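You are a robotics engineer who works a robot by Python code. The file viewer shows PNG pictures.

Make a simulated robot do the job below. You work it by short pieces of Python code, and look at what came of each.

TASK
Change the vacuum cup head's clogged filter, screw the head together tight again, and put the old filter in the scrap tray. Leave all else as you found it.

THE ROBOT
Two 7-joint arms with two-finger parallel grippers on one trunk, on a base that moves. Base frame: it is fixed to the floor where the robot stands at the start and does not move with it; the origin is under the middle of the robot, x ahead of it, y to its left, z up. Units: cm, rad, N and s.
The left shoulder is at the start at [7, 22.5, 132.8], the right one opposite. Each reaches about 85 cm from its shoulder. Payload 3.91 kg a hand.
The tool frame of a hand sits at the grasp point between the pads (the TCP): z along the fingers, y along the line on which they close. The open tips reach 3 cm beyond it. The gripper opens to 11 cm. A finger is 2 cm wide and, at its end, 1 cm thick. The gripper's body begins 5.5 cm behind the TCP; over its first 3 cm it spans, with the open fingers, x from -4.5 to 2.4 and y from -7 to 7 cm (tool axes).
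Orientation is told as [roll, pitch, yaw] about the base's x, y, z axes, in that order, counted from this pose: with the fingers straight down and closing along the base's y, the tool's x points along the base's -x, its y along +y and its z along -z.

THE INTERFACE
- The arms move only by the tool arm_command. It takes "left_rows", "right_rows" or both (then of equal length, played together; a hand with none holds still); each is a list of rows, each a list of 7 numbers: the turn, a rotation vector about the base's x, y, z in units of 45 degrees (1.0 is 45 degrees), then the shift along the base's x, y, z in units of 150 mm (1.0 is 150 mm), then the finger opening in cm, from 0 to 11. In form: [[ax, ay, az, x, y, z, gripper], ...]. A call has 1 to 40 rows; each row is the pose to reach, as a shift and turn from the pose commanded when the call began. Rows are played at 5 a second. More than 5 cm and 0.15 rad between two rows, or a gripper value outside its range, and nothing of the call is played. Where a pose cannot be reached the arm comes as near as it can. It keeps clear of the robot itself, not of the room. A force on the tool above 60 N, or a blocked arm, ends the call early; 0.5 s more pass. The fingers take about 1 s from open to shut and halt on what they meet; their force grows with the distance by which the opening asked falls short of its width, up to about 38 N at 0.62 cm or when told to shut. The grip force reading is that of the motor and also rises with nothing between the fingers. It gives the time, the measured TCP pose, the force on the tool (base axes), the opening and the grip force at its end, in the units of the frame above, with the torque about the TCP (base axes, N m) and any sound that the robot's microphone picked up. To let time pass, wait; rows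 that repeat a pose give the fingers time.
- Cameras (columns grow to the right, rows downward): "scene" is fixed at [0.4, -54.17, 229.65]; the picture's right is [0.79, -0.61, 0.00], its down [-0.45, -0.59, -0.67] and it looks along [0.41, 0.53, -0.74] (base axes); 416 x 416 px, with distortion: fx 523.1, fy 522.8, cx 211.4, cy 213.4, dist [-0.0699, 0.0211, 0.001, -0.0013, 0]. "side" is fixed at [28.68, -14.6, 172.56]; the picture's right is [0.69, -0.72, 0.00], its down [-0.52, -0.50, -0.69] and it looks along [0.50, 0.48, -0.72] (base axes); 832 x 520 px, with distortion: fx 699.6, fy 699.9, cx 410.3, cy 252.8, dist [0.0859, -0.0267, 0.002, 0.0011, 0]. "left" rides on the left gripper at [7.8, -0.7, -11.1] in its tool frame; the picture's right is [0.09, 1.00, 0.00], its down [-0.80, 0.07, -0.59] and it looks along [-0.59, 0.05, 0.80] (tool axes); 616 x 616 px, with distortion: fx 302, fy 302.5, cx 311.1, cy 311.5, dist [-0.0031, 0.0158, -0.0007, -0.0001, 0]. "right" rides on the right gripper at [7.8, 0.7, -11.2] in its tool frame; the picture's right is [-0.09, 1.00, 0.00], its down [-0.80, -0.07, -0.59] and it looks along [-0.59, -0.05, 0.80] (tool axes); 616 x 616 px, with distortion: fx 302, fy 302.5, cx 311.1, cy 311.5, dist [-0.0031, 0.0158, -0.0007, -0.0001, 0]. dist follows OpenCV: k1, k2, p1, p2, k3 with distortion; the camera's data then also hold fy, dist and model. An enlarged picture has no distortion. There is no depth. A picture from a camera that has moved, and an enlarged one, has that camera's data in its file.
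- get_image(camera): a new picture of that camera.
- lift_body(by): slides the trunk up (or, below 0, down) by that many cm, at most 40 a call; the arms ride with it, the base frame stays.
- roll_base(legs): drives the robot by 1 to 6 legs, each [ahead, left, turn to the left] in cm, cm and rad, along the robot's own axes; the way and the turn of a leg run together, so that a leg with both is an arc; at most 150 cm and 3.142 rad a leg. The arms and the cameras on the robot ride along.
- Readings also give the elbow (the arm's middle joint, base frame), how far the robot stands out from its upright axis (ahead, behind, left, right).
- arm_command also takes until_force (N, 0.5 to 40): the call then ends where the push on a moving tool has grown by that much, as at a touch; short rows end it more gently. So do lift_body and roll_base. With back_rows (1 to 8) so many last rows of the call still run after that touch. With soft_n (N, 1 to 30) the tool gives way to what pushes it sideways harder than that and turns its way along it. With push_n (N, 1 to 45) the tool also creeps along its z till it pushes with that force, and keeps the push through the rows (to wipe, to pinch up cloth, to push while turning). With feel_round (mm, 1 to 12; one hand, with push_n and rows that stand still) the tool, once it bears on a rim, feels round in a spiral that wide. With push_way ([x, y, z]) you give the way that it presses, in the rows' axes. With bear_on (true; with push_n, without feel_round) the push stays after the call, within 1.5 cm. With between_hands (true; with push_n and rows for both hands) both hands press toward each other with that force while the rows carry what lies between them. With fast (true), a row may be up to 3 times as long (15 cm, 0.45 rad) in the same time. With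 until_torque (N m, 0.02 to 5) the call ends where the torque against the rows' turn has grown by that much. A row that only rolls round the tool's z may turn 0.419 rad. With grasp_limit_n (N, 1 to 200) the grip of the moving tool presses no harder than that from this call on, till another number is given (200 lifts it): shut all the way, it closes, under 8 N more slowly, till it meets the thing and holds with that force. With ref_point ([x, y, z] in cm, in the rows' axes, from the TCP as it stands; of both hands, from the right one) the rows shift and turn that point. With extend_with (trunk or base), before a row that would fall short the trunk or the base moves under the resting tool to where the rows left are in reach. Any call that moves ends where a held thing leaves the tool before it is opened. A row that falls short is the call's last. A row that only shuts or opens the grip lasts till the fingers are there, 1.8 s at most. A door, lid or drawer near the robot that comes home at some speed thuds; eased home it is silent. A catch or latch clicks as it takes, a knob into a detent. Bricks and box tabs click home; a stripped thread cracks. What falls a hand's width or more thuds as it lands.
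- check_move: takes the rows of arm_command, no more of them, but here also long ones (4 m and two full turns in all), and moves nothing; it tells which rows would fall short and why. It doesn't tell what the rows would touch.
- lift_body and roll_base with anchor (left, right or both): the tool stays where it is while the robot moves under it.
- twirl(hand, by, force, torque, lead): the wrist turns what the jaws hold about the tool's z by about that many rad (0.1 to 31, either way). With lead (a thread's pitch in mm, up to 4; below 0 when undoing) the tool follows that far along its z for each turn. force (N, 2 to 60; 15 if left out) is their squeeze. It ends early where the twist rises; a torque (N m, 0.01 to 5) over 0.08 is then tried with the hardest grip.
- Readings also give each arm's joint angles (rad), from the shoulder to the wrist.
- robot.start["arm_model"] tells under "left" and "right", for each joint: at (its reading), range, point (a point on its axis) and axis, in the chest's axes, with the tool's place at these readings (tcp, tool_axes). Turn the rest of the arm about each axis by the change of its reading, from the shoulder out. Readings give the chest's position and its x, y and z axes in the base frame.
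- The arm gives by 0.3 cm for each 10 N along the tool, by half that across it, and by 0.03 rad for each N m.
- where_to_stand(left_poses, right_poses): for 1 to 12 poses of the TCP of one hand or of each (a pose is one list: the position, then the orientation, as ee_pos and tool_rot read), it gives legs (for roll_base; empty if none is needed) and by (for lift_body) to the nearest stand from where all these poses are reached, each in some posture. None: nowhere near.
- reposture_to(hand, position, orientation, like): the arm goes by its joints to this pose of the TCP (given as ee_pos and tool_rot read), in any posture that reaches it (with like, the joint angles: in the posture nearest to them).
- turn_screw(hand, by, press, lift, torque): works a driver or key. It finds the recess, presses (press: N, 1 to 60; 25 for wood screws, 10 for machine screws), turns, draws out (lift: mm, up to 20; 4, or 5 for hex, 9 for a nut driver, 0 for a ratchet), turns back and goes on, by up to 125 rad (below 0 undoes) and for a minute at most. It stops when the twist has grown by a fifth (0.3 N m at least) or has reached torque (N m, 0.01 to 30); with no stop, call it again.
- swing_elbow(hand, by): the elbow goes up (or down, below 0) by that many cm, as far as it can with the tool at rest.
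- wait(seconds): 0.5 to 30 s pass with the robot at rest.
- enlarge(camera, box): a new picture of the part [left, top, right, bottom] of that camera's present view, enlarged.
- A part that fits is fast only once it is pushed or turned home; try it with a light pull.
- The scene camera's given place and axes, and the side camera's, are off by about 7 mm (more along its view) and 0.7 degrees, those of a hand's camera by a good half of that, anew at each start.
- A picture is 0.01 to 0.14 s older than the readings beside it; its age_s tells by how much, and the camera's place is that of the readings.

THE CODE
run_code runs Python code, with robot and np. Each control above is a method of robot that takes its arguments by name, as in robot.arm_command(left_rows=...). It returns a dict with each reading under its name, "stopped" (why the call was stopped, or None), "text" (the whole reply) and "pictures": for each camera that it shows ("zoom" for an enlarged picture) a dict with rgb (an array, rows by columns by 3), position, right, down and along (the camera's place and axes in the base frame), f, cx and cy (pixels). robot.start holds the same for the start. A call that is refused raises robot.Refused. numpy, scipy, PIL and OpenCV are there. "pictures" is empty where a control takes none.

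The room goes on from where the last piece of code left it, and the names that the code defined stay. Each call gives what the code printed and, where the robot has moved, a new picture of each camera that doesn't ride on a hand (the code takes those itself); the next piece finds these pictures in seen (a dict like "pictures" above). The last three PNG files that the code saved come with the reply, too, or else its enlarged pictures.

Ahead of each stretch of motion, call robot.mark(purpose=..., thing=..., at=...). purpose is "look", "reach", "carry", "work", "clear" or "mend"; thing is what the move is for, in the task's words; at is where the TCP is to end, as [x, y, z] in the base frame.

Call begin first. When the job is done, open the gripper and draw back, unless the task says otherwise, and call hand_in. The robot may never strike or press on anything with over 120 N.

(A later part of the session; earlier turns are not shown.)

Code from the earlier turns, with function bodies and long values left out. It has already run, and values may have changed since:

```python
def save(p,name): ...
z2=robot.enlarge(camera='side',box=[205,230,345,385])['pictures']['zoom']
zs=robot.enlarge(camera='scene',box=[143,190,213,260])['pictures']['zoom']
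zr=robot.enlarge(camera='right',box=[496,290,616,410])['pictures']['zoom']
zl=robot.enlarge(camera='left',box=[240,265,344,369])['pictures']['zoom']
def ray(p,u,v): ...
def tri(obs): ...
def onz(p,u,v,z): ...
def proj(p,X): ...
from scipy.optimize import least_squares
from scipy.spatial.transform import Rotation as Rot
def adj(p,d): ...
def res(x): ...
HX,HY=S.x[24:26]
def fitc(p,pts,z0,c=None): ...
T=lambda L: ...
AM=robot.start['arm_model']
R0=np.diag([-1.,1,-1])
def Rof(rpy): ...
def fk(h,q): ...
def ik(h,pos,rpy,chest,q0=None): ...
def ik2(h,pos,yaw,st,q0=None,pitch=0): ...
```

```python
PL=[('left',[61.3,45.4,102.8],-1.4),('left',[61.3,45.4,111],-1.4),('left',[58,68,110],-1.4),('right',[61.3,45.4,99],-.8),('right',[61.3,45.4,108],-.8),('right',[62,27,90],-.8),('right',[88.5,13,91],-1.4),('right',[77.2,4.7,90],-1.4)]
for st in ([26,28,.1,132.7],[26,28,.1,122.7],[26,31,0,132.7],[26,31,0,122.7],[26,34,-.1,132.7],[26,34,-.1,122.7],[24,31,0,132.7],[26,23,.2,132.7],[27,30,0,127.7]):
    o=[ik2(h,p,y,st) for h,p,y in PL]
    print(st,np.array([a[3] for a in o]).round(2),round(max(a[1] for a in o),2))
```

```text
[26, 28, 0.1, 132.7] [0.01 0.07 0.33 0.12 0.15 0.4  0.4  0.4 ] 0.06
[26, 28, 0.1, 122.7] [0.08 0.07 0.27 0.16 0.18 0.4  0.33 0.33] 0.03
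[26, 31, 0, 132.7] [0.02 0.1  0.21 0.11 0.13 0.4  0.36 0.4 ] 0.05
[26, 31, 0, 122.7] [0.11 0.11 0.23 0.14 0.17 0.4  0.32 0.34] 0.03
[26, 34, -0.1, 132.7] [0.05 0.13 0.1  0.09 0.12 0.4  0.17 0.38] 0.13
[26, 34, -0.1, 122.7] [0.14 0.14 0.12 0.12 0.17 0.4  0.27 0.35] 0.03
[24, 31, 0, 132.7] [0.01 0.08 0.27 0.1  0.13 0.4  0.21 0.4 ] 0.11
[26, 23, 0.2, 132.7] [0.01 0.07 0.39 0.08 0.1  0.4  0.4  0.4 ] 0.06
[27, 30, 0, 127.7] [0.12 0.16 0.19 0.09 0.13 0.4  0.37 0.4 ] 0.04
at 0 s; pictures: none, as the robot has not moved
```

```python
robot.mark(purpose='reach',thing='vacuum cup head',at=[63.8,78.5,111.6])
r=robot.roll_base(legs=[[27,31,0]]);print(r['text'])
VIEWS=[]
def zoomat(cam,X,half=52,name=None,st=None):
    p=robot.get_image(camera=cam)['pictures'][cam]
    u,v=proj(p,X);H,W=p['rgb'].shape[:2]
    u=int(np.clip(u,half,W-half));v=int(np.clip(v,half,H-half))
    rr=robot.enlarge(camera=cam,box=[u-half,v-half,u+half,v+half]);z=rr['pictures']['zoom']
    z['cam']=cam
    if cam in('left','right'):
        s=rr if cam+'_ee_pos' in rr else last
        z['ee']=np.array(s[cam+'_ee_pos']);z['rot']=np.array(s[cam+'_tool_rot'])
    if name: save(z,name)
    return z
last=r
vR1=zoomat('right',[HX,HY,92],75,'a.png')
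if r['stopped'] is None:
    last=robot.lift_body(by=-9);print(last['text'])
    vR2=zoomat('right',[HX,HY,92],100,'b.png')
    save(robot.get_image(camera='left')['pictures']['left'],'c.png')
```

```text
clock: 3.0
left_ee_pos: [63.92, 78.33, 120.4]
left_tool_rot: [-0.003, 0.005, -0.001]
left_contact_force: [0.4, -0.1, -0.1]
left_torque: [0.02, 0.0, -0.01]
left_grip_width: 11.0
left_gripper_force: 0.0
left_joint angles: [0.059, 2.421, -0.276, 1.943, -1.033, 0.716, 1.995]
left_elbow: [34.48, 73.57, 154.97]
right_ee_pos: [57.64, 35.7, 120.68]
right_tool_rot: [-0.006, 0.002, 0.001]
right_contact_force: [-0.8, -0.5, -0.6]
right_torque: [-0.02, -0.02, 0.01]
right_grip_width: 11.01
right_gripper_force: 0.0
right_joint angles: [2.719, 0.054, -2.025, 2.096, -0.599, 0.805, -2.522]
right_elbow: [47.22, 8.56, 159.94]
trunk travel left (down, up): [-82.3, 11.7]
robot x, y, heading: [26.95, 30.8, -0.001]
stands out: [41.9, 26.5, 54.5, 29.6]
chest position: [27.47, 31.29, 132.73]
chest axes: [[1.0, 0.0, -0.0036], [0.0, 1.0, -0.0031], [0.0036, 0.0031, 1.0]]
clock: 4.7
left_ee_pos: [63.92, 78.22, 111.6]
left_tool_rot: [-0.001, 0.004, -0.001]
left_contact_force: [-0.5, -0.3, -0.2]
left_torque: [-0.01, 0.03, -0.01]
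left_grip_width: 11.0
left_gripper_force: 0.1
left_joint angles: [0.061, 2.423, -0.276, 1.944, -1.035, 0.716, 1.995]
left_elbow: [34.37, 73.33, 146.08]
right_ee_pos: [57.45, 35.53, 111.6]
right_tool_rot: [-0.003, 0.001, 0.001]
right_contact_force: [0.4, 0.8, 0.3]
right_torque: [0.02, 0.01, 0.0]
right_grip_width: 11.01
right_gripper_force: 0.0
right_joint angles: [2.721, 0.054, -2.025, 2.096, -0.595, 0.805, -2.52]
right_elbow: [47.14, 8.29, 150.87]
trunk travel left (down, up): [-73.3, 20.7]
robot x, y, heading: [26.95, 30.8, -0.001]
stands out: [41.7, 26.5, 54.3, 29.8]
chest position: [27.19, 31.04, 123.73]
chest axes: [[1.0, -0.0001, -0.0023], [0.0001, 1.0, -0.0017], [0.0023, 0.0017, 1.0]]
at 5 s; pictures: scene, side, a.png, b.png, c.png
```

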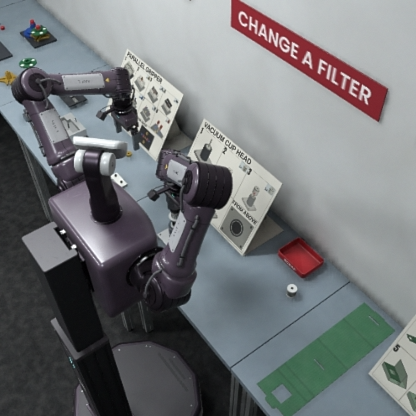

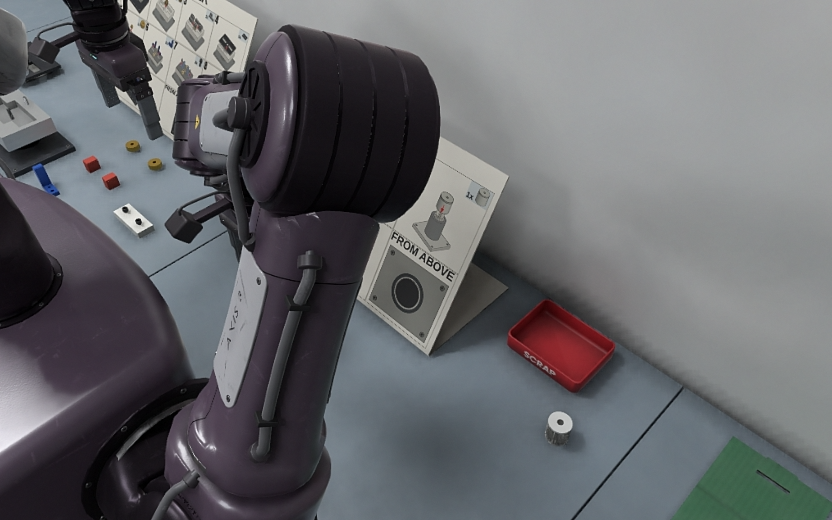

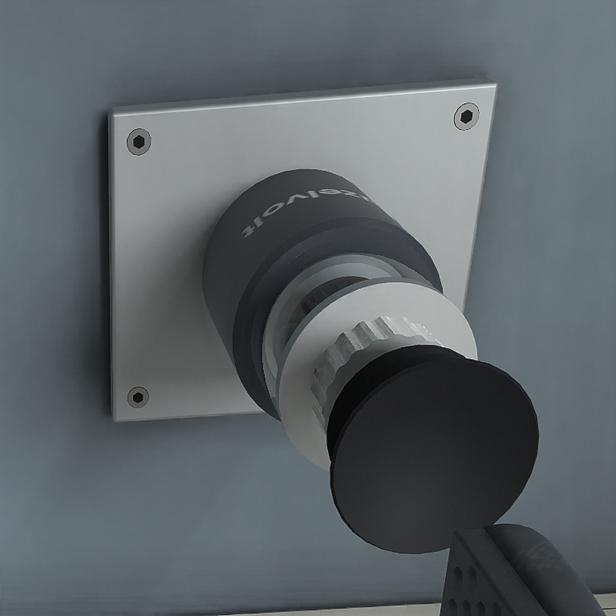

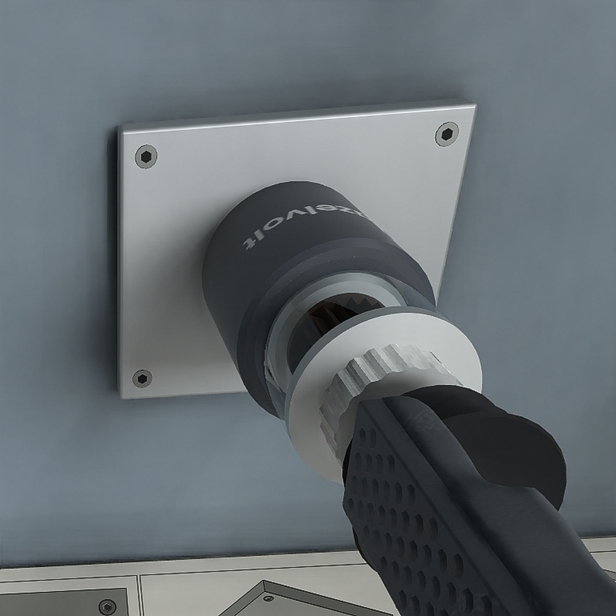

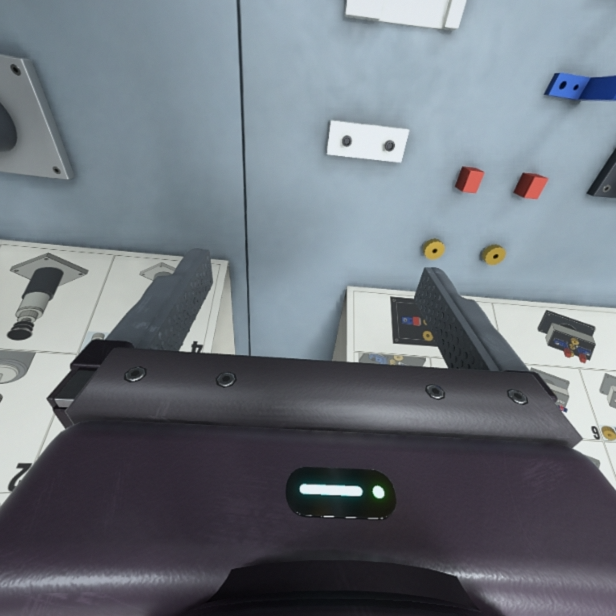

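```python
vL1=zoomat('left',[61.3,50.5,87.5],70,'a.png')
def pose(h,s=None):
    s=s or last
    return np.array(s[h+'_ee_pos'],float),Rof(s[h+'_tool_rot'])
GR={'left':11.,'right':11.}
from scipy.interpolate import BSpline
def path(h,pts,rpy=None,g=None,n=None,v=3.5,rot_span=(0,1),g_span=(0,1),p0=None):
    """smooth path with pts as control points (last = goal)"""
    P0,Ra=pose(h)
    if p0 is not None:P0=np.array(p0,float)
    P=np.vstack([P0]+[np.array(p,float) for p in pts]);k=min(2,len(P)-1)
    kn=np.r_[np.zeros(k),np.linspace(0,1,len(P)-k+1),np.ones(k)]
    c=BSpline(kn,P,k)(np.linspace(0,1,400));s=np.r_[0,np.cumsum(np.linalg.norm(np.diff(c,axis=0),axis=1))]
    rv=np.zeros(3) if rpy is None else Rot.from_matrix(Rof(rpy)@Ra.T).as_rotvec()
    if n is None:n=int(max(2,np.ceil(1.5*s[-1]/v),np.ceil(1.5*np.linalg.norm(rv)/.14)))
    g0=GR[h];g=g0 if g is None else g;rows=[]
    sm=lambda t:(lambda x:x*x*(3-2*x))(float(np.clip(t,0,1)))
    for i in range(1,n+1):
        t=i/n;e=sm(t)
        p=np.array([np.interp(e*s[-1],s,c[:,j]) for j in range(3)])
        rows.append([float(a) for a in np.r_[rv*sm((t-rot_span[0])/(rot_span[1]-rot_span[0]))/(np.pi/4),(p-P0)/15,g0+(g-g0)*np.clip((t-g_span[0])/(g_span[1]-g_span[0]),0,1)]])
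    return rows
def brief(r,hs=('left','right')):
    print('t',r['clock'],'stopped:',r['stopped'])
    for h in hs: print(h,*[r[h+k] for k in('_ee_pos','_tool_rot','_contact_force','_torque','_grip_width','_gripper_force','_joint angles')])
    for l in r['text'].split('\n'):
        if not l.startswith(('left_','right_','clock','trunk','robot x','stands','chest')):print('  >',l)
def go(**k):
    global last
    last=robot.arm_command(**k)
    hs=[h for h in('left','right') if h+'_rows' in k]
    for h in hs:GR[h]=k[h+'_rows'][-1][6]
    brief(last,hs);return last
Lr=path('left',[[62,58,112],[HX,HY,110]],[0,0,-1.4],g=7,n=16)
Rr=path('right',[[62,16,109]],[0,0,-.8],g=8,n=11);Rr+= [Rr[-1]]*5
print(robot.check_move(left_rows=Lr,right_rows=Rr)['text'])
```

```text
every row is in reach
at 5 s; pictures: scene, side, a.png
```

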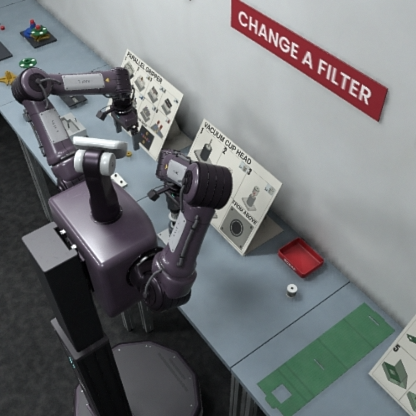

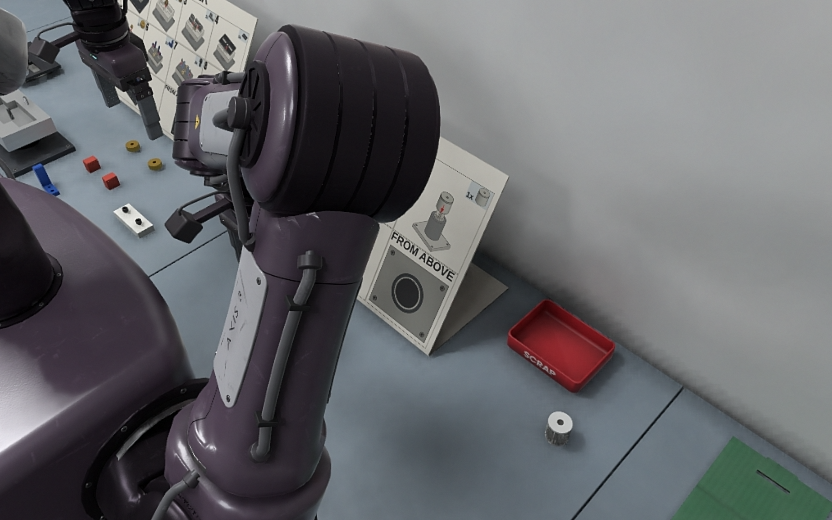

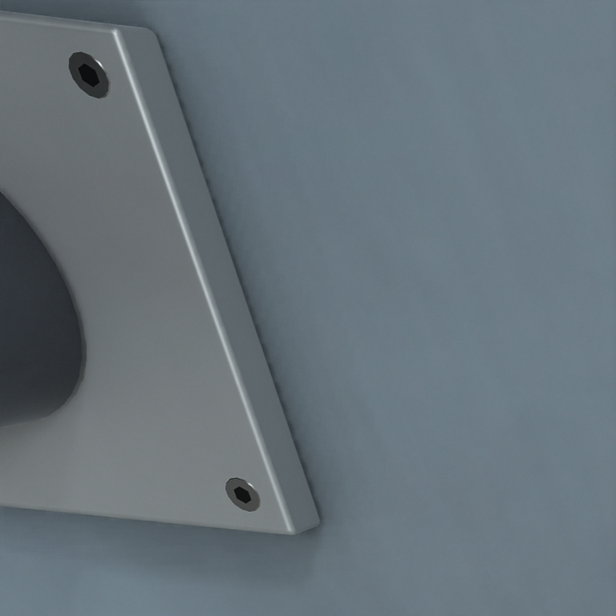

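```python
robot.mark(purpose='reach',thing='vacuum cup with its knurled nut',at=[HX,HY,102.9])
go(left_rows=Lr,right_rows=Rr)
vL2=zoomat('left',[HX,HY,97],95,'a.png')
vR3=zoomat('right',[HX,HY,90],90,'b.png')
vS=zoomat('side',[HX,HY,105],60,'c.png')
```

```text
t 9.0 stopped: None
left [61.05, 45.3, 109.93] [-0.003, 0.001, -1.398] [-1.2, -0.1, 0.1] [-0.02, -0.01, 0.0] 7.02 0.2 [-0.557, 2.452, 0.993, 2.346, -1.138, 0.62, 1.742]
right [61.87, 16.0, 108.85] [-0.003, -0.004, -0.8] [0.0, 0.7, -0.5] [-0.04, 0.02, 0.0] 7.98 0.2 [2.553, 0.693, -2.164, 2.332, -1.143, 0.583, -2.372]
  > left joints allow a turn about the tool's z of: [4.712, -1.222]
  > right joints allow a turn about the tool's z of: [5.411, -0.698]
at 9 s; pictures: scene, side, a.png, b.png, c.png
```

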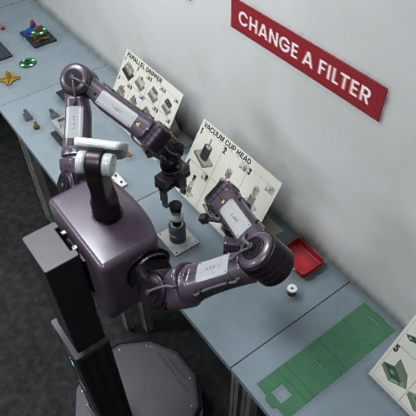

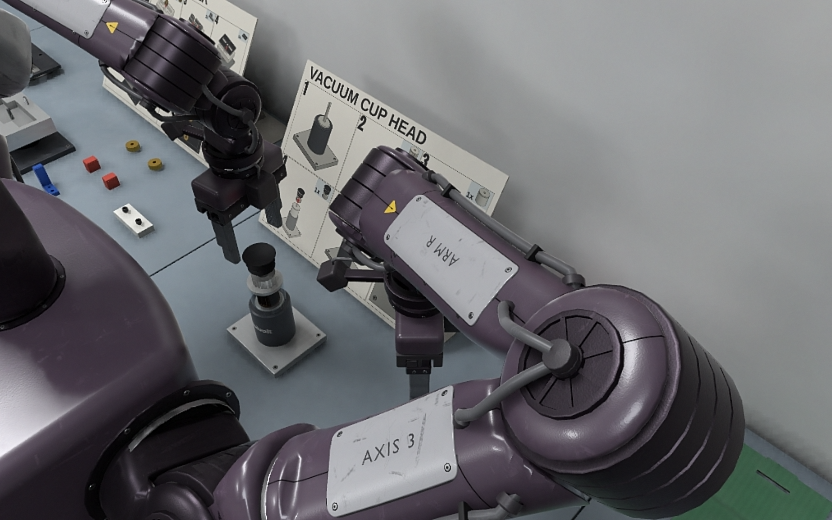

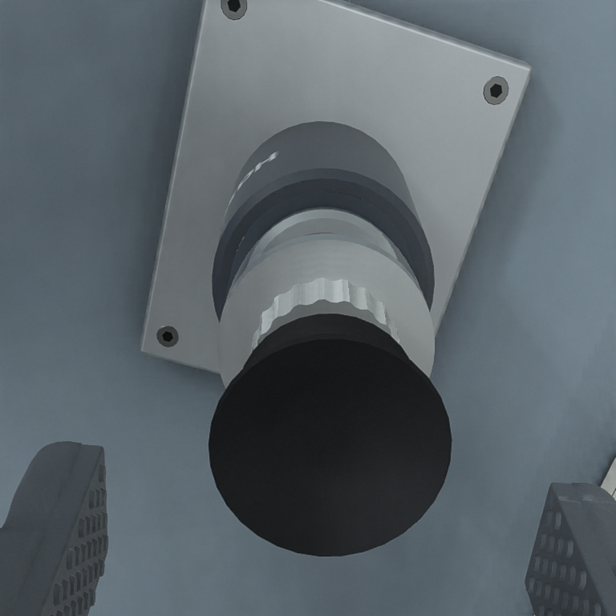

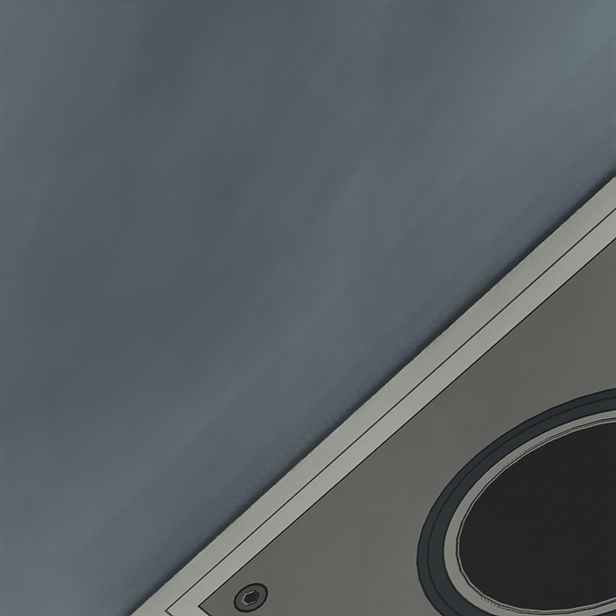

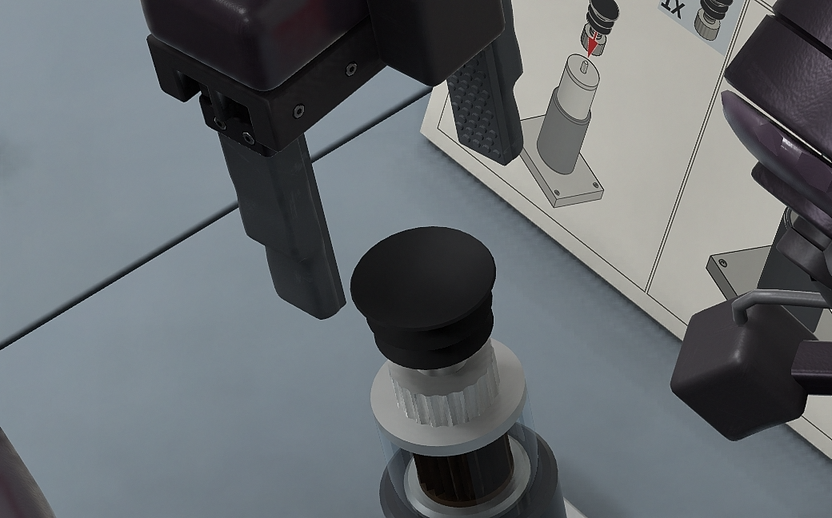

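```python
from scipy import ndimage as ndi
def gray(p): return p['rgb'].astype(float).mean(2)
def blob(p,u,v,r=9):
    g=gray(p);u0,v0=int(round(u)),int(round(v));a,b=max(0,v0-r),max(0,u0-r)
    w=g[a:v0+r+1,b:u0+r+1];th=w.min()+0.45*(np.median(w[w>w.min()+15])-w.min())
    lab,_=ndi.label(w<th);m=lab==lab[v0-a,u0-b]
    y,x=ndi.center_of_mass(m);return x+b,y+a
def edgepts(p,X,rad,angs,w=8,sign=1,cam=None):
    """edge points near the projected circle; sign=+1: brighter outside"""
    g=ndi.gaussian_filter(gray(p),0.8);cam=cam or p;out=[]
    for a in angs:
        e=np.array([np.cos(a),np.sin(a),0]);q=proj(cam,np.array(X)+rad*e);n=proj(cam,np.array(X)+(rad+.05)*e)-q;n/=np.linalg.norm(n)
        s=np.arange(-w,w+.01,.25);pp=q+s[:,None]*n
        if pp.min()<1 or pp[:,0].max()>g.shape[1]-2 or pp[:,1].max()>g.shape[0]-2:continue
        d=np.gradient(ndi.map_coordinates(g,[pp[:,1],pp[:,0]],order=3),.25)
        d=np.abs(d) if sign==0 else d*sign;i=d.argmax()
        if d[i]>4 and 0<i<len(s)-1: out.append(pp[i])
    return np.array(out)
for z,h in((zr,'right'),(zl,'left')): z['cam']=h;z['ee']=np.array(robot.start[h+'_ee_pos']);z['rot']=np.array(robot.start[h+'_tool_rot'])
z2['cam']='side';zs['cam']='scene'
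OBS=[(z2,{'A':(279.5,328.5),'B':(416.5,457.5),'C':(559.5,351.5)}),
(zr,{'A':(470.5,73),'B':(161.5,88.5)}),(zl,{'A':(475,163),'B':(128.5,134),'C':(128,352),'D':(445.5,376.5)}),
(vR1,{'A':(466.5,116),'B':(139,141.5),'C':(138,397)}),(vR2,{'A':(447,134),'B':(146,156),'C':(142.5,378.5)}),
(vL1,{'A':(89,75),'D':(242.5,495)}),(vL2,{'A':(233.7,5),'D':(496,90),'B':(167.5,336)})]
for p,o in OBS:
    for k in o:
        if o[k][1]>10:
            n=blob(p,*o[k],r=14 if p is vL1 else 8)
            if np.hypot(n[0]-o[k][0],n[1]-o[k][1])<1.5:o[k]=n
def cupedge(p,u,v):
    g=ndi.gaussian_filter(gray(p),.8);return g
def camadj(p,d,e=None):
    M=np.stack([p['right'],p['down'],p['along']],1)
    D=np.r_[M@d[:3],M@d[3:]]
    if e is not None:
        D=D+e; D[:3]+=np.cross(e[3:],p['position']-p['ee'])
    return adj(p,D)
CIRC={}
CIRC[id(vL2)]=[('cup',[(209,440),(330,556),(451.5,443),(245,523),(415,524),(222,392),(437,392),(330,339)])]
CIRC[id(vR1)]=[('cup',[(538.5,435),(420,553),(365,538),(520,495),(515,380),(460,359)]),('lid',[(400,282),(440,293),(470,328),(300,447),(340,299)])]
# snap hand-picked points to edges
def snap(p,pts,c,w=3):
    g=ndi.gaussian_filter(gray(p),.8);out=[]
    for q in np.array(pts,float):
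        n=q-c;n/=np.linalg.norm(n);s=np.arange(-w,w+.01,.2);pp=q+s[:,None]*n
        d=np.abs(np.gradient(ndi.map_coordinates(g,[pp[:,1],pp[:,0]],order=3)));out.append(pp[d.argmax()])
    return np.array(out)
CIRC[id(vL2)]=[('cup',snap(vL2,CIRC[id(vL2)][0][1],(330,447)))]
CIRC[id(vR1)]=[('cup',snap(vR1,CIRC[id(vR1)][0][1],(436,456))),('lid',snap(vR1,CIRC[id(vR1)][1][1],(380,378)))]
CI={'side':0,'right':1,'left':2}
TIPS=[(vL2,7.02,(103.5,447),(552,484))]
EXTRA=[]
def res2(x):
    d=x[:18].reshape(3,6);cx,cy,z,a,b,th,zc,rc,zl_,rl,tx=x[18:29];E=x[29:].reshape(-1,6)
    r=[]
    for i,s in enumerate([(0.5,0.008),(0.25,0.005),(0.25,0.005)]): r+=list(d[i,:3]/s[0])+list(d[i,3:]/s[1])
    c,s=np.cos(th),np.sin(th)
    P={k:np.array([cx+c*a*i-s*b*j,cy+s*a*i+c*b*j,z]) for k,(i,j) in dict(A=(-1,1),B=(-1,-1),C=(1,-1),D=(1,1)).items()}
    for n,(p,o) in enumerate(OBS):
        r+=list(E[n,:3]/.04)+list(E[n,3:]/.0012)
        q=camadj(p,d[CI[p['cam']]],E[n] if 'ee' in p else None)
        for k in o: r+=list((proj(q,P[k])-o[k])/.5)
        for nm,pts in CIRC.get(id(p),[]):
            zz_,rr=(zc,rc) if nm=='cup' else (zl_,rl)
            r+=[(np.linalg.norm(onz(q,u,v,zz_)[:2]-[cx,cy])-rr)/.025 for u,v in pts]
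        if p is z2: r+=list((proj(q,[cx,cy,zc])-[361,82])/1.5)
    for p,w,a_,b_ in TIPS:
        q=camadj(p,d[CI[p['cam']]]);R=Rof(p['rot'])
        for sg,uv in((-1,a_),(1,b_)): r+=list((proj(q,p['ee']+R@[tx,sg*w/2,3])-uv)/3)
    r.append((tx-.8)/.2)
    for f in EXTRA:r+=f(x)
    return np.array(r)
def solve():
    global X2,CAL
    x0=np.r_[np.zeros(18),61.3,45.4,87.5,4.1,5.1,0,104.5,2.2,99.3,2.5,.8,np.zeros(6*len(OBS))]
    s=least_squares(res2,x0);X2=s.x;CAL={k:s.x[6*i:6*i+6] for k,i in CI.items()}
    print('cost',s.cost,len(s.fun)-len(x0));print(s.x[18:29]);print(np.sqrt(np.diag(np.linalg.inv(s.jac.T@s.jac)))[18:29]);print(s.x[:18].reshape(3,6));print(s.x[29:].reshape(-1,6))
solve()
```

```text
cost 22.51863975864449 55
[ 61.273  45.133  87.251   4.079   5.076  -0.01  104.235   2.255  99.03    2.492   0.929]
[0.047 0.054 0.125 0.007 0.008 0.002 0.117 0.011 0.132 0.014 0.079]
[[ 0.058  0.119 -0.644 -0.     0.    -0.   ]
 [-0.077 -0.275  0.616 -0.003 -0.004 -0.01 ]
 [-0.464 -0.152  0.027 -0.    -0.001 -0.   ]]
[[ 0.    -0.    -0.    -0.     0.     0.   ]
 [ 0.016  0.017  0.007  0.    -0.001 -0.   ]
 [-0.026  0.011 -0.012  0.     0.001 -0.   ]
 [ 0.023 -0.029 -0.011 -0.001 -0.     0.   ]
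 [-0.035  0.01  -0.014  0.     0.001  0.   ]
 [ 0.007  0.003 -0.002  0.    -0.     0.   ]
 [ 0.017 -0.009  0.029 -0.001  0.     0.   ]]
at 9 s; pictures: none, as the robot has not moved
```

```python
HX,HY=X2[18:20]
go(left_rows=path('left',[[HX,HY,107.5],[HX,HY,102.55]],[0,0,-1.4],g=5.8,n=6))
vL3=zoomat('left',[HX,HY,101.5],120,'a.png')
vS=zoomat('side',[HX,HY,101],50,'c.png')
```

```text
t 11.2 stopped: None
left [61.25, 45.24, 102.54] [0.002, -0.002, -1.398] [0.6, 0.0, 0.3] [0.03, -0.02, 0.04] 5.68 0.2 [-0.778, 2.477, 0.941, 2.361, -1.08, 0.356, 1.763]
  > left joints allow a turn about the tool's z of: [4.712, -1.222]
at 11 s; pictures: scene, side, a.png, c.png
```

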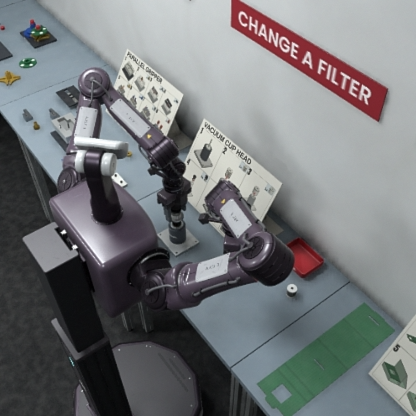

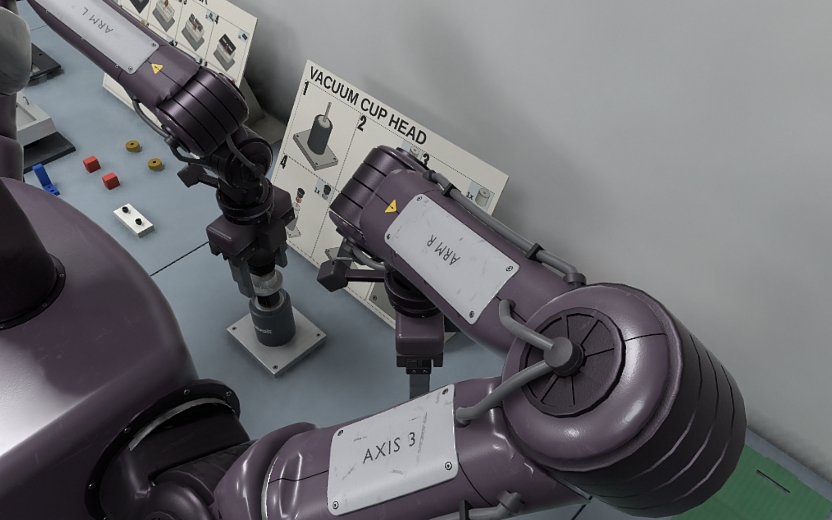

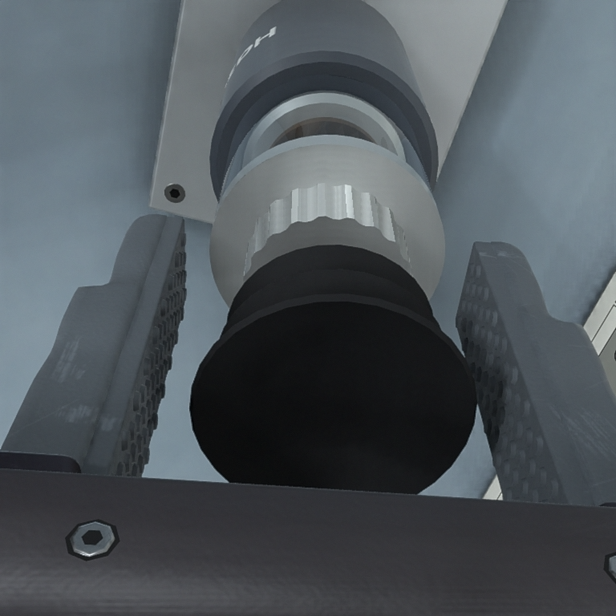

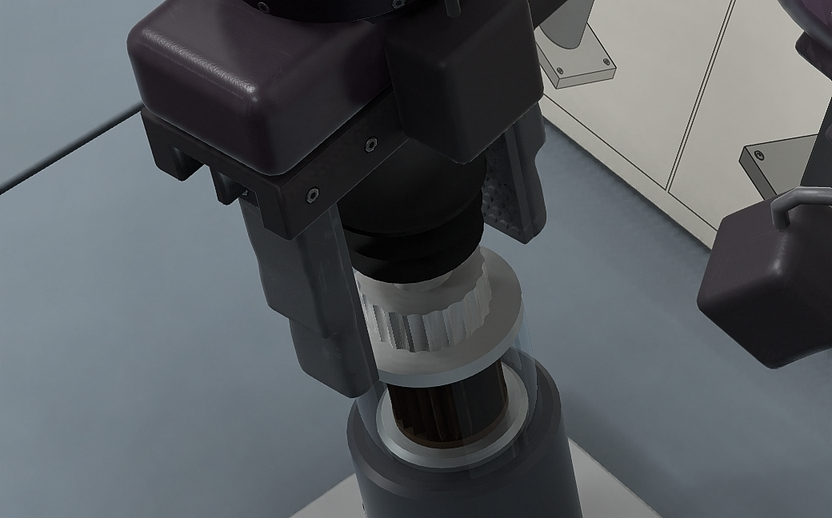

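```python
def cal(p): return camadj(p,CAL[p['cam']])
def fitxy(p,pts,rad,x0,fixz=False):
    q=cal(p)
    def f(x): 
        z=x0[2] if fixz else x[2]
        return [np.linalg.norm(onz(q,u,v,z)[:2]-x[:2])-rad for u,v in pts]+[1e-3*(x[2]-x0[2])]
    s=least_squares(f,x0,loss='soft_l1',f_scale=.02);return s.x,round(float(np.std(s.fun)),3),len(pts)
e=edgepts(vL3,[HX,HY,104.23],2.25,np.radians(np.arange(-20,220,6)),cam=cal(vL3));print('cup',fitxy(vL3,e,2.255,[HX,HY,104.23],True))
go(left_rows=[[0,0,0,0,-.08/15,0,0]]*3,grasp_limit_n=18)
vL4=zoomat('left',[HX,HY,101.5],120,'a.png')
vS0=zoomat('side',[HX,HY,101],44,'c.png')
```

```text
cup (array([ 61.206,  45.075, 104.23 ]), 0.057, 19)
t 12.8 stopped: None
left [61.35, 45.03, 102.61] [0.0, -0.002, -1.399] [1.0, 0.8, 2.8] [-0.01, 0.13, -0.03] 4.3 19.1 [-0.78, 2.48, 0.942, 2.358, -1.079, 0.358, 1.765]
  > left joints allow a turn about the tool's z of: [4.712, -1.222]
at 13 s; pictures: scene, side, a.png, c.png
```

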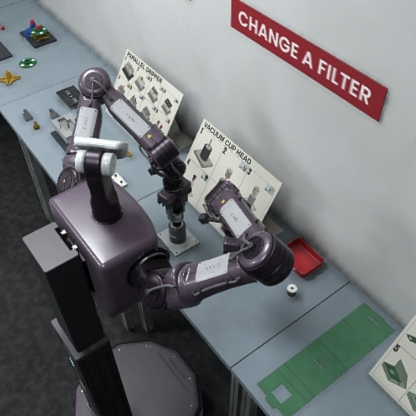

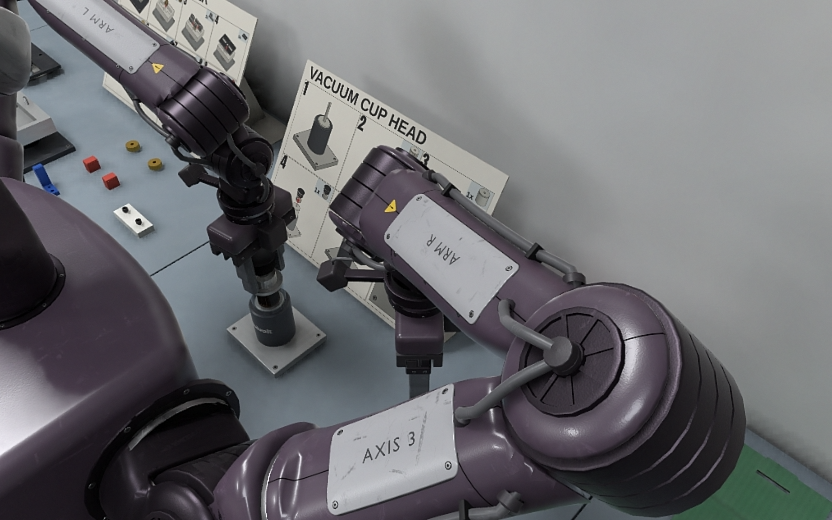

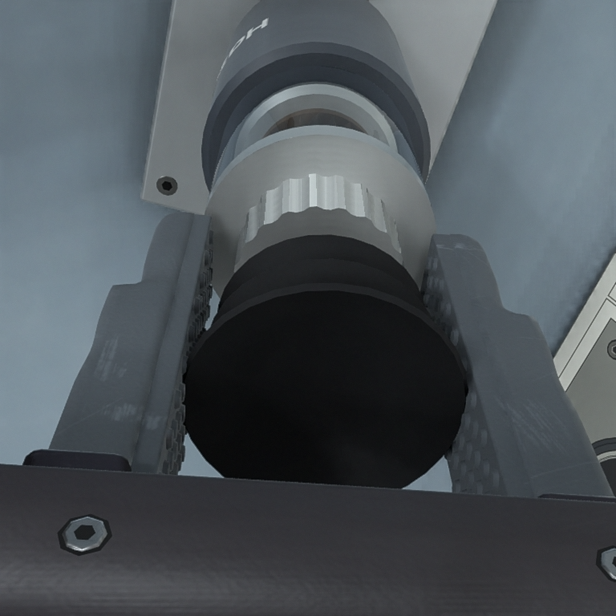

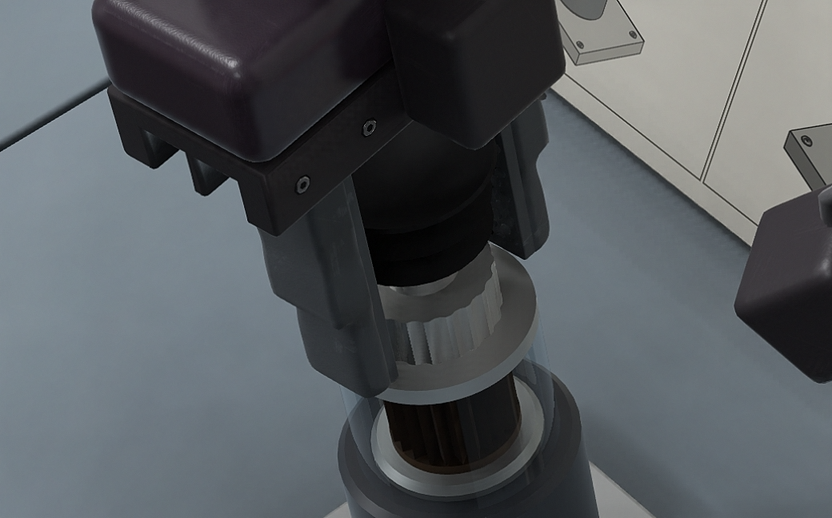

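```python
robot.mark(purpose='work',thing='vacuum cup: unscrew it',at=[HX,HY,103.5])
last=robot.twirl(hand='left',by=-6.28,force=20,torque=1.5,lead=-1.25);brief(last,['left'])
vL5=zoomat('left',[HX,HY,101.5],120,'a.png')
vS1=zoomat('side',[HX,HY,101],44,'c.png')
```

```text
t 30.3 stopped: None
left [61.33, 45.18, 102.89] [0.003, -0.001, -1.406] [-0.2, 0.3, -0.5] [0.04, -0.03, 0.01] 6.49 0.0 [-0.74, 2.489, 0.915, 2.363, -1.054, 0.372, 1.759]
  > fingers rolled: -6.283
  > strokes: 3
at 30 s; pictures: scene, side, a.png, c.png
```

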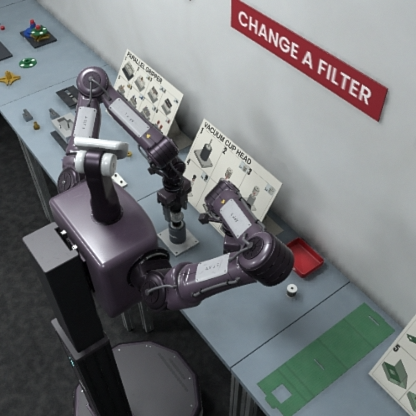

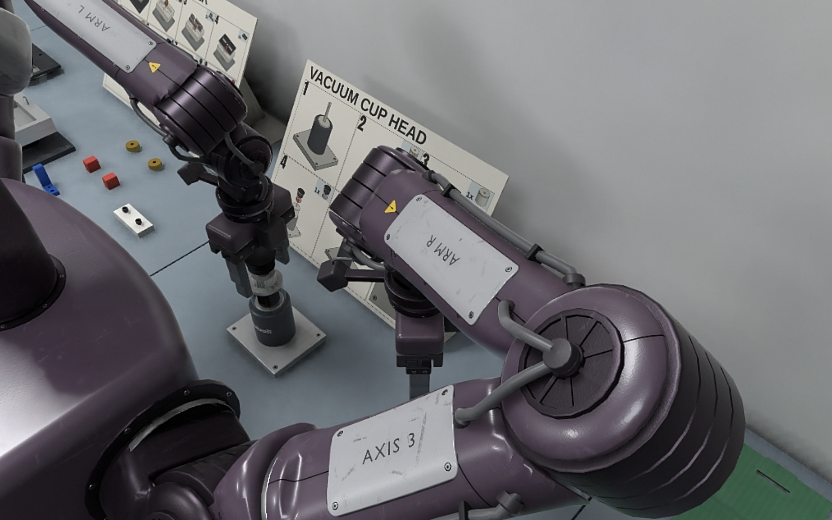

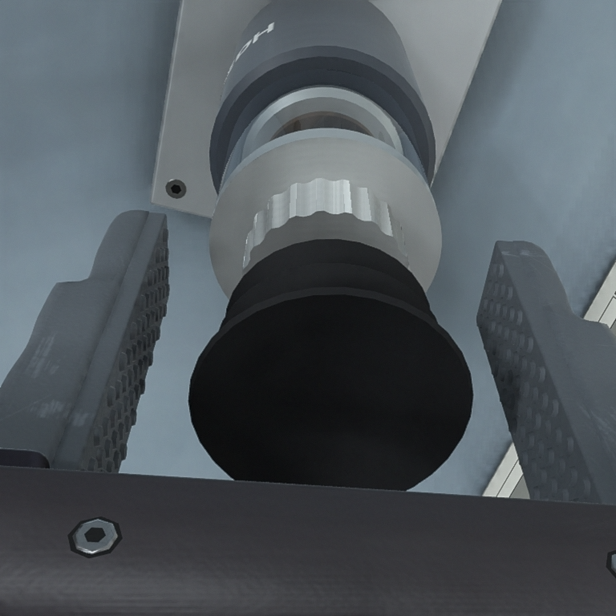

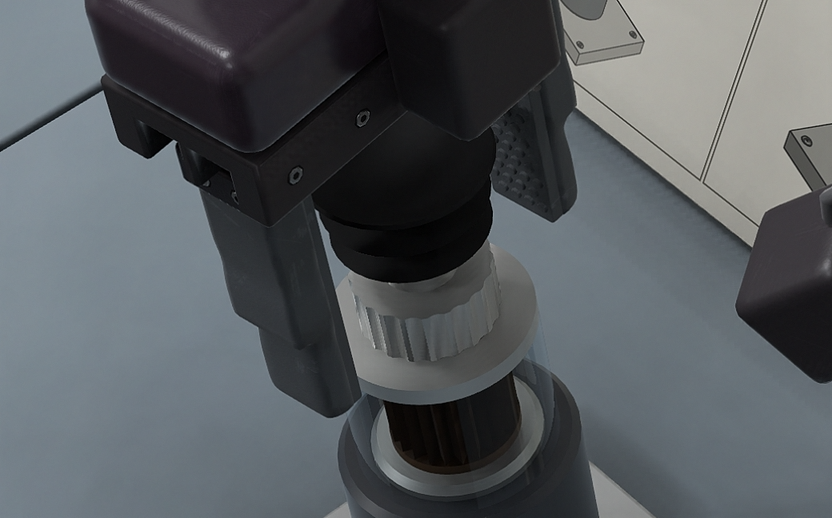

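```python
def sidez(p,z0,rad,a0=205,a1=280,w=8):
    q=cal(p);e=edgepts(p,[HX,HY,z0],rad,np.radians(np.arange(a0,a1,3)),w=w,cam=q)
    zs_=[least_squares(lambda x:[np.linalg.norm(onz(q,u,v,x[0])[:2]-[HX,HY])-rad],[z0]).x[0] for u,v in e]
    return round(float(np.median(zs_)),3),round(float(np.std(zs_)),3),len(zs_)
for p in (vS,vS0,vS1): print(sidez(p,102.05,1.88,225,275))
```

```text
(102.038, 0.009, 17)
(102.035, 0.008, 17)
(102.161, 0.009, 17)
at 30 s; pictures: none, as the robot has not moved
```

```python
last=robot.twirl(hand='left',by=-31,force=20,torque=1.5,lead=-1.25);brief(last,['left'])
vL6=zoomat('left',[HX,HY,102],120,'a.png')
vS2=zoomat('side',[HX,HY,101],44,'c.png')
```

```text
t 78.7 stopped: it has come off its thread and is still held
left [61.32, 45.16, 103.74] [-0.003, 0.007, -0.526] [-0.4, -1.0, -0.9] [-0.01, -0.03, -0.01] 4.27 18.1 [-0.803, 2.449, 1.009, 2.351, -1.148, 0.389, 2.62]
  > fingers rolled: -19.722
  > strokes: 7
  > stopped: it has come off its thread and is still held
at 79 s; pictures: scene, side, a.png, c.png
```

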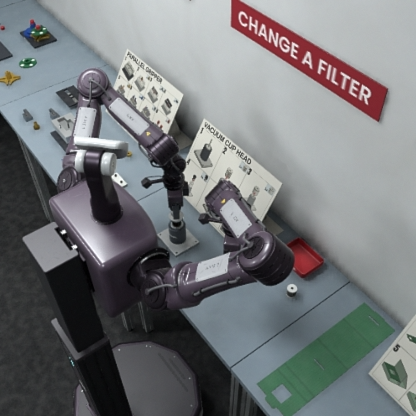

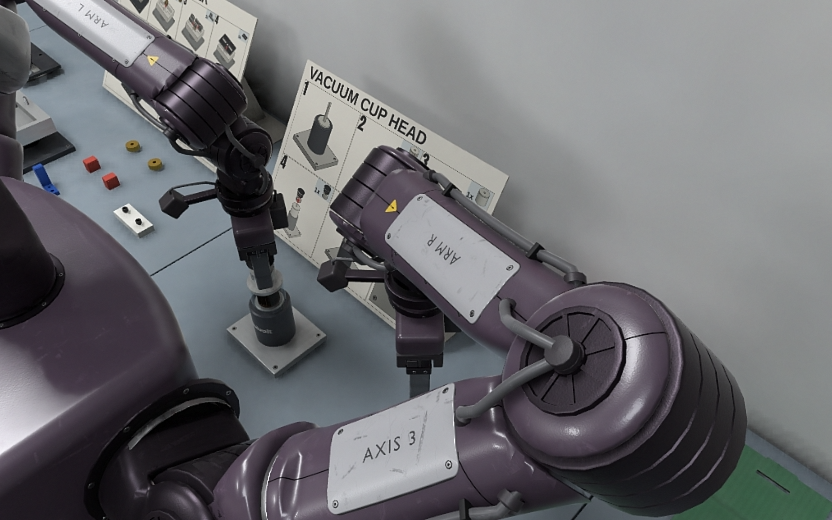

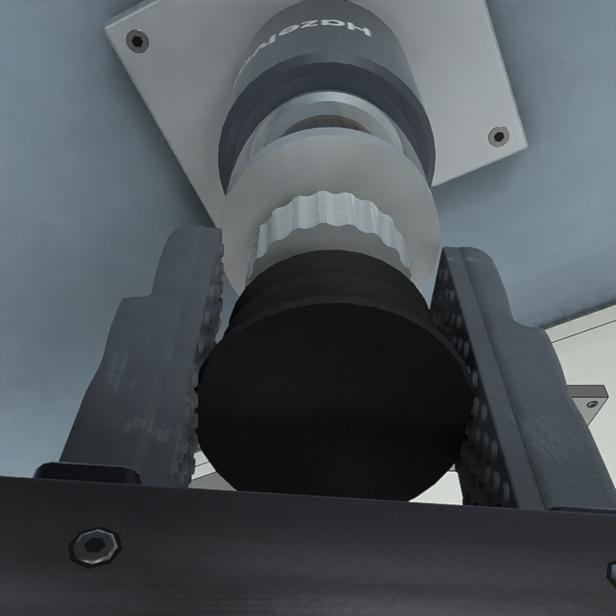

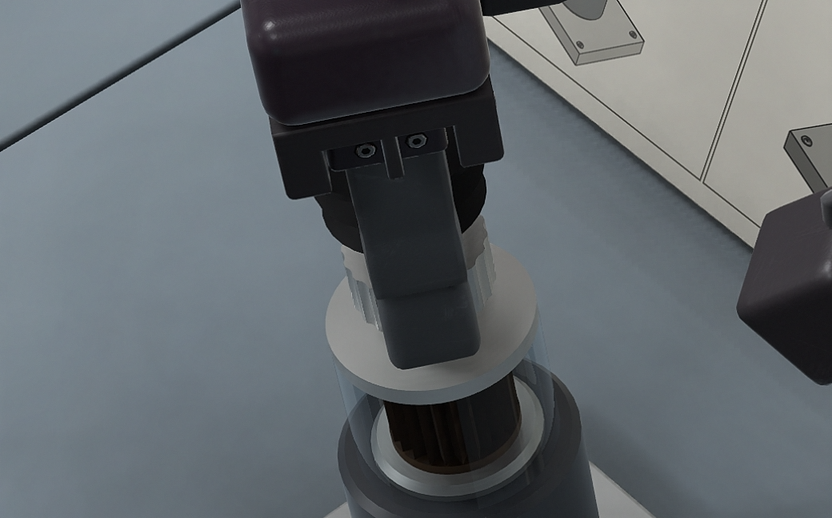

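```python
CUP_OFF=(np.array(last['left_ee_pos']),np.array(last['left_tool_rot']))
OBS.append((vL6,{'B':blob(vL6,137,41),'A':blob(vL6,499,136)}))
OBS.append((vL3,{'B':blob(vL3,174.5,193)}))
CIRC[id(vL3)]=[('cup',snap(vL3,[(191,405),(200,447),(220,474),(475.5,410),(465,447),(440,478)],(333,400))),('lid',snap(vL3,[(210.5,240),(218,280),(445,250),(437,288)],(328,245)))]
CIRC[id(vL6)]=[('lid',snap(vL6,[(439,230),(232,281),(428,274),(220.5,215)],(330,230)))]
solve()
GR['left']=0.
pl=robot.get_image(camera='left')['pictures']['left']
def camat(p,h,pos,rpy):
    P,R=pose(h);Q=Rof(rpy)@R.T;q=dict(p);q['position']=np.array(pos)+Q@(p['position']-P)
    for k in('right','down','along'):q[k]=Q@p[k]
    return q
for pos,y in(([60,71,108],-.6),([60,71,110],-.6),([58,71,112],-.53),([58,71,110],-.53)):
    print(pos,y,proj(camat(pl,'left',pos,[0,0,y]),[[HX,HY,z] for z in(95,100,104)]).round(0).tolist())
P=CUP_OFF[0]
Lr=path('left',[[P[0],P[1],108],[P[0],P[1],111],[58,71,112]],[0,0,-.53],n=14)
Rr=path('right',[[61.5,38,108],[HX,HY,105.5]],[0,0,-.8],g=7,n=13)
Rr=[[0,0,0,0,0,0,GR['right']]]*7+Rr;Lr+=[Lr[-1]]*6
print(robot.check_move(left_rows=Lr,right_rows=Rr)['text'])
```

```text
cost 41448.1394658687 75
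[ 61.577  46.108  89.224   3.988   5.113  -0.047 103.944   2.462  97.509   2.961   2.689]
[0.037 0.041 0.118 0.007 0.008 0.001 0.11  0.01  0.114 0.009 0.076]
[[-0.34   3.295  1.253  0.04  -0.003  0.034]
 [-0.13  -1.792 -0.844 -0.05   0.01   0.031]
 [-0.628 -2.231 -1.479 -0.047  0.04  -0.08 ]]
[[ 0.    -0.    -0.     0.    -0.     0.   ]
 [-0.205  0.158 -0.226 -0.009  0.012  0.008]
 [ 0.512 -0.152  0.178  0.015 -0.007 -0.057]
 [-0.208 -0.239 -0.028  0.004 -0.009 -0.003]
 [ 0.363  0.081  0.246  0.006 -0.006 -0.006]
 [-0.16  -0.099 -0.179  0.001 -0.011 -0.026]
 [ 0.21  -0.176  0.582  0.001 -0.021 -0.052]
 [-0.697  0.588 -0.775 -0.015  0.035  0.142]
 [ 0.194 -0.157  0.223 -0.006  0.005 -0.001]]
[60, 71, 108] -0.6 [[106.0, 341.0], [77.0, 376.0], [47.0, 413.0]]
[60, 71, 110] -0.6 [[116.0, 329.0], [90.0, 361.0], [63.0, 394.0]]
[58, 71, 112] -0.53 [[125.0, 319.0], [101.0, 349.0], [78.0, 378.0]]
[58, 71, 110] -0.53 [[116.0, 330.0], [90.0, 363.0], [64.0, 396.0]]
every row is in reach
at 79 s; pictures: scene, side
```

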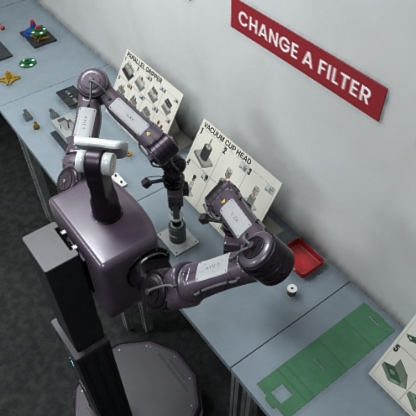

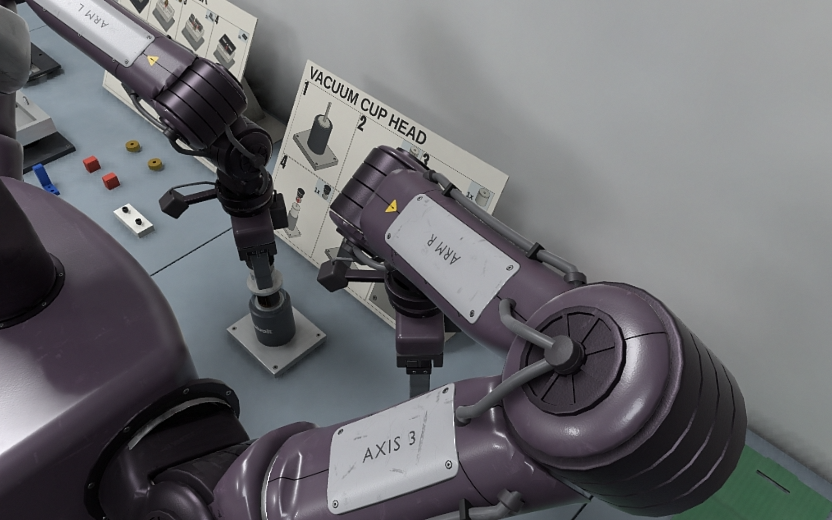

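```python
OBS[-2][1]['D']=OBS[-2][1].pop('A');solve()
assert abs(X2[18]-HX)<.2 and abs(X2[19]-HY)<.2
HX,HY=X2[18:20]
Lr=path('left',[[P[0],P[1],106],[P[0],P[1],109],[62,71,109]],None,n=14)
Rr=path('right',[[61.5,38,108],[HX,HY,105.5]],[0,0,-.8],g=7,n=13)
robot.mark(purpose='carry',thing='vacuum cup: hold it aside',at=[62,71,109])
go(left_rows=Lr)
if last['stopped'] is None:
    vS3=zoomat('side',[HX,HY,99],44,'c.png')
    robot.mark(purpose='reach',thing='clear filter bowl',at=[HX,HY,98.7])
    go(right_rows=Rr)
    vR4=zoomat('right',[HX,HY,93],110,'a.png')
    vL7=zoomat('left',[HX,HY,100],60,'b.png')
```

```text
cost 28.88616671296443 75
[ 61.202  45.109  87.269   4.077   5.074  -0.011 104.287   2.251  99.078   2.49    0.938]
[0.036 0.04  0.12  0.007 0.008 0.001 0.111 0.01  0.116 0.01  0.072]
[[-0.01   0.076 -0.694 -0.001  0.001  0.   ]
 [-0.076 -0.294  0.569 -0.002 -0.005 -0.01 ]
 [-0.46  -0.151  0.029  0.    -0.001  0.001]]
[[ 0.    -0.     0.     0.    -0.     0.   ]
 [ 0.015  0.022  0.011  0.    -0.001 -0.   ]
 [-0.038  0.01  -0.008  0.     0.001  0.   ]
 [ 0.025 -0.029 -0.01  -0.001 -0.     0.   ]
 [-0.038  0.004 -0.017 -0.     0.001  0.   ]
 [-0.002 -0.014  0.005 -0.    -0.    -0.   ]
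 [-0.039 -0.053  0.049 -0.001  0.001  0.   ]
 [ 0.04   0.014  0.016  0.    -0.001 -0.   ]
 [ 0.039  0.047 -0.049  0.    -0.001  0.   ]]
t 82.4 stopped: None
left [61.93, 71.08, 109.03] [-0.001, 0.011, -0.525] [-0.2, -0.4, 0.1] [0.01, 0.0, -0.01] 4.27 19.0 [0.119, 2.232, -0.101, 2.157, -1.213, 0.557, 1.658]
  > left joints allow a turn about the tool's z of: [4.712, -1.396]
t 85.9 stopped: None
right [61.19, 45.19, 105.68] [0.002, 0.0, -0.8] [0.2, -0.8, -0.1] [-0.01, 0.0, -0.02] 7.08 0.0 [2.269, -0.22, -1.876, 1.674, -1.014, 0.623, -1.943]
  > right joints allow a turn about the tool's z of: [5.061, -0.524]
at 86 s; pictures: scene, side, c.png, a.png, b.png
```

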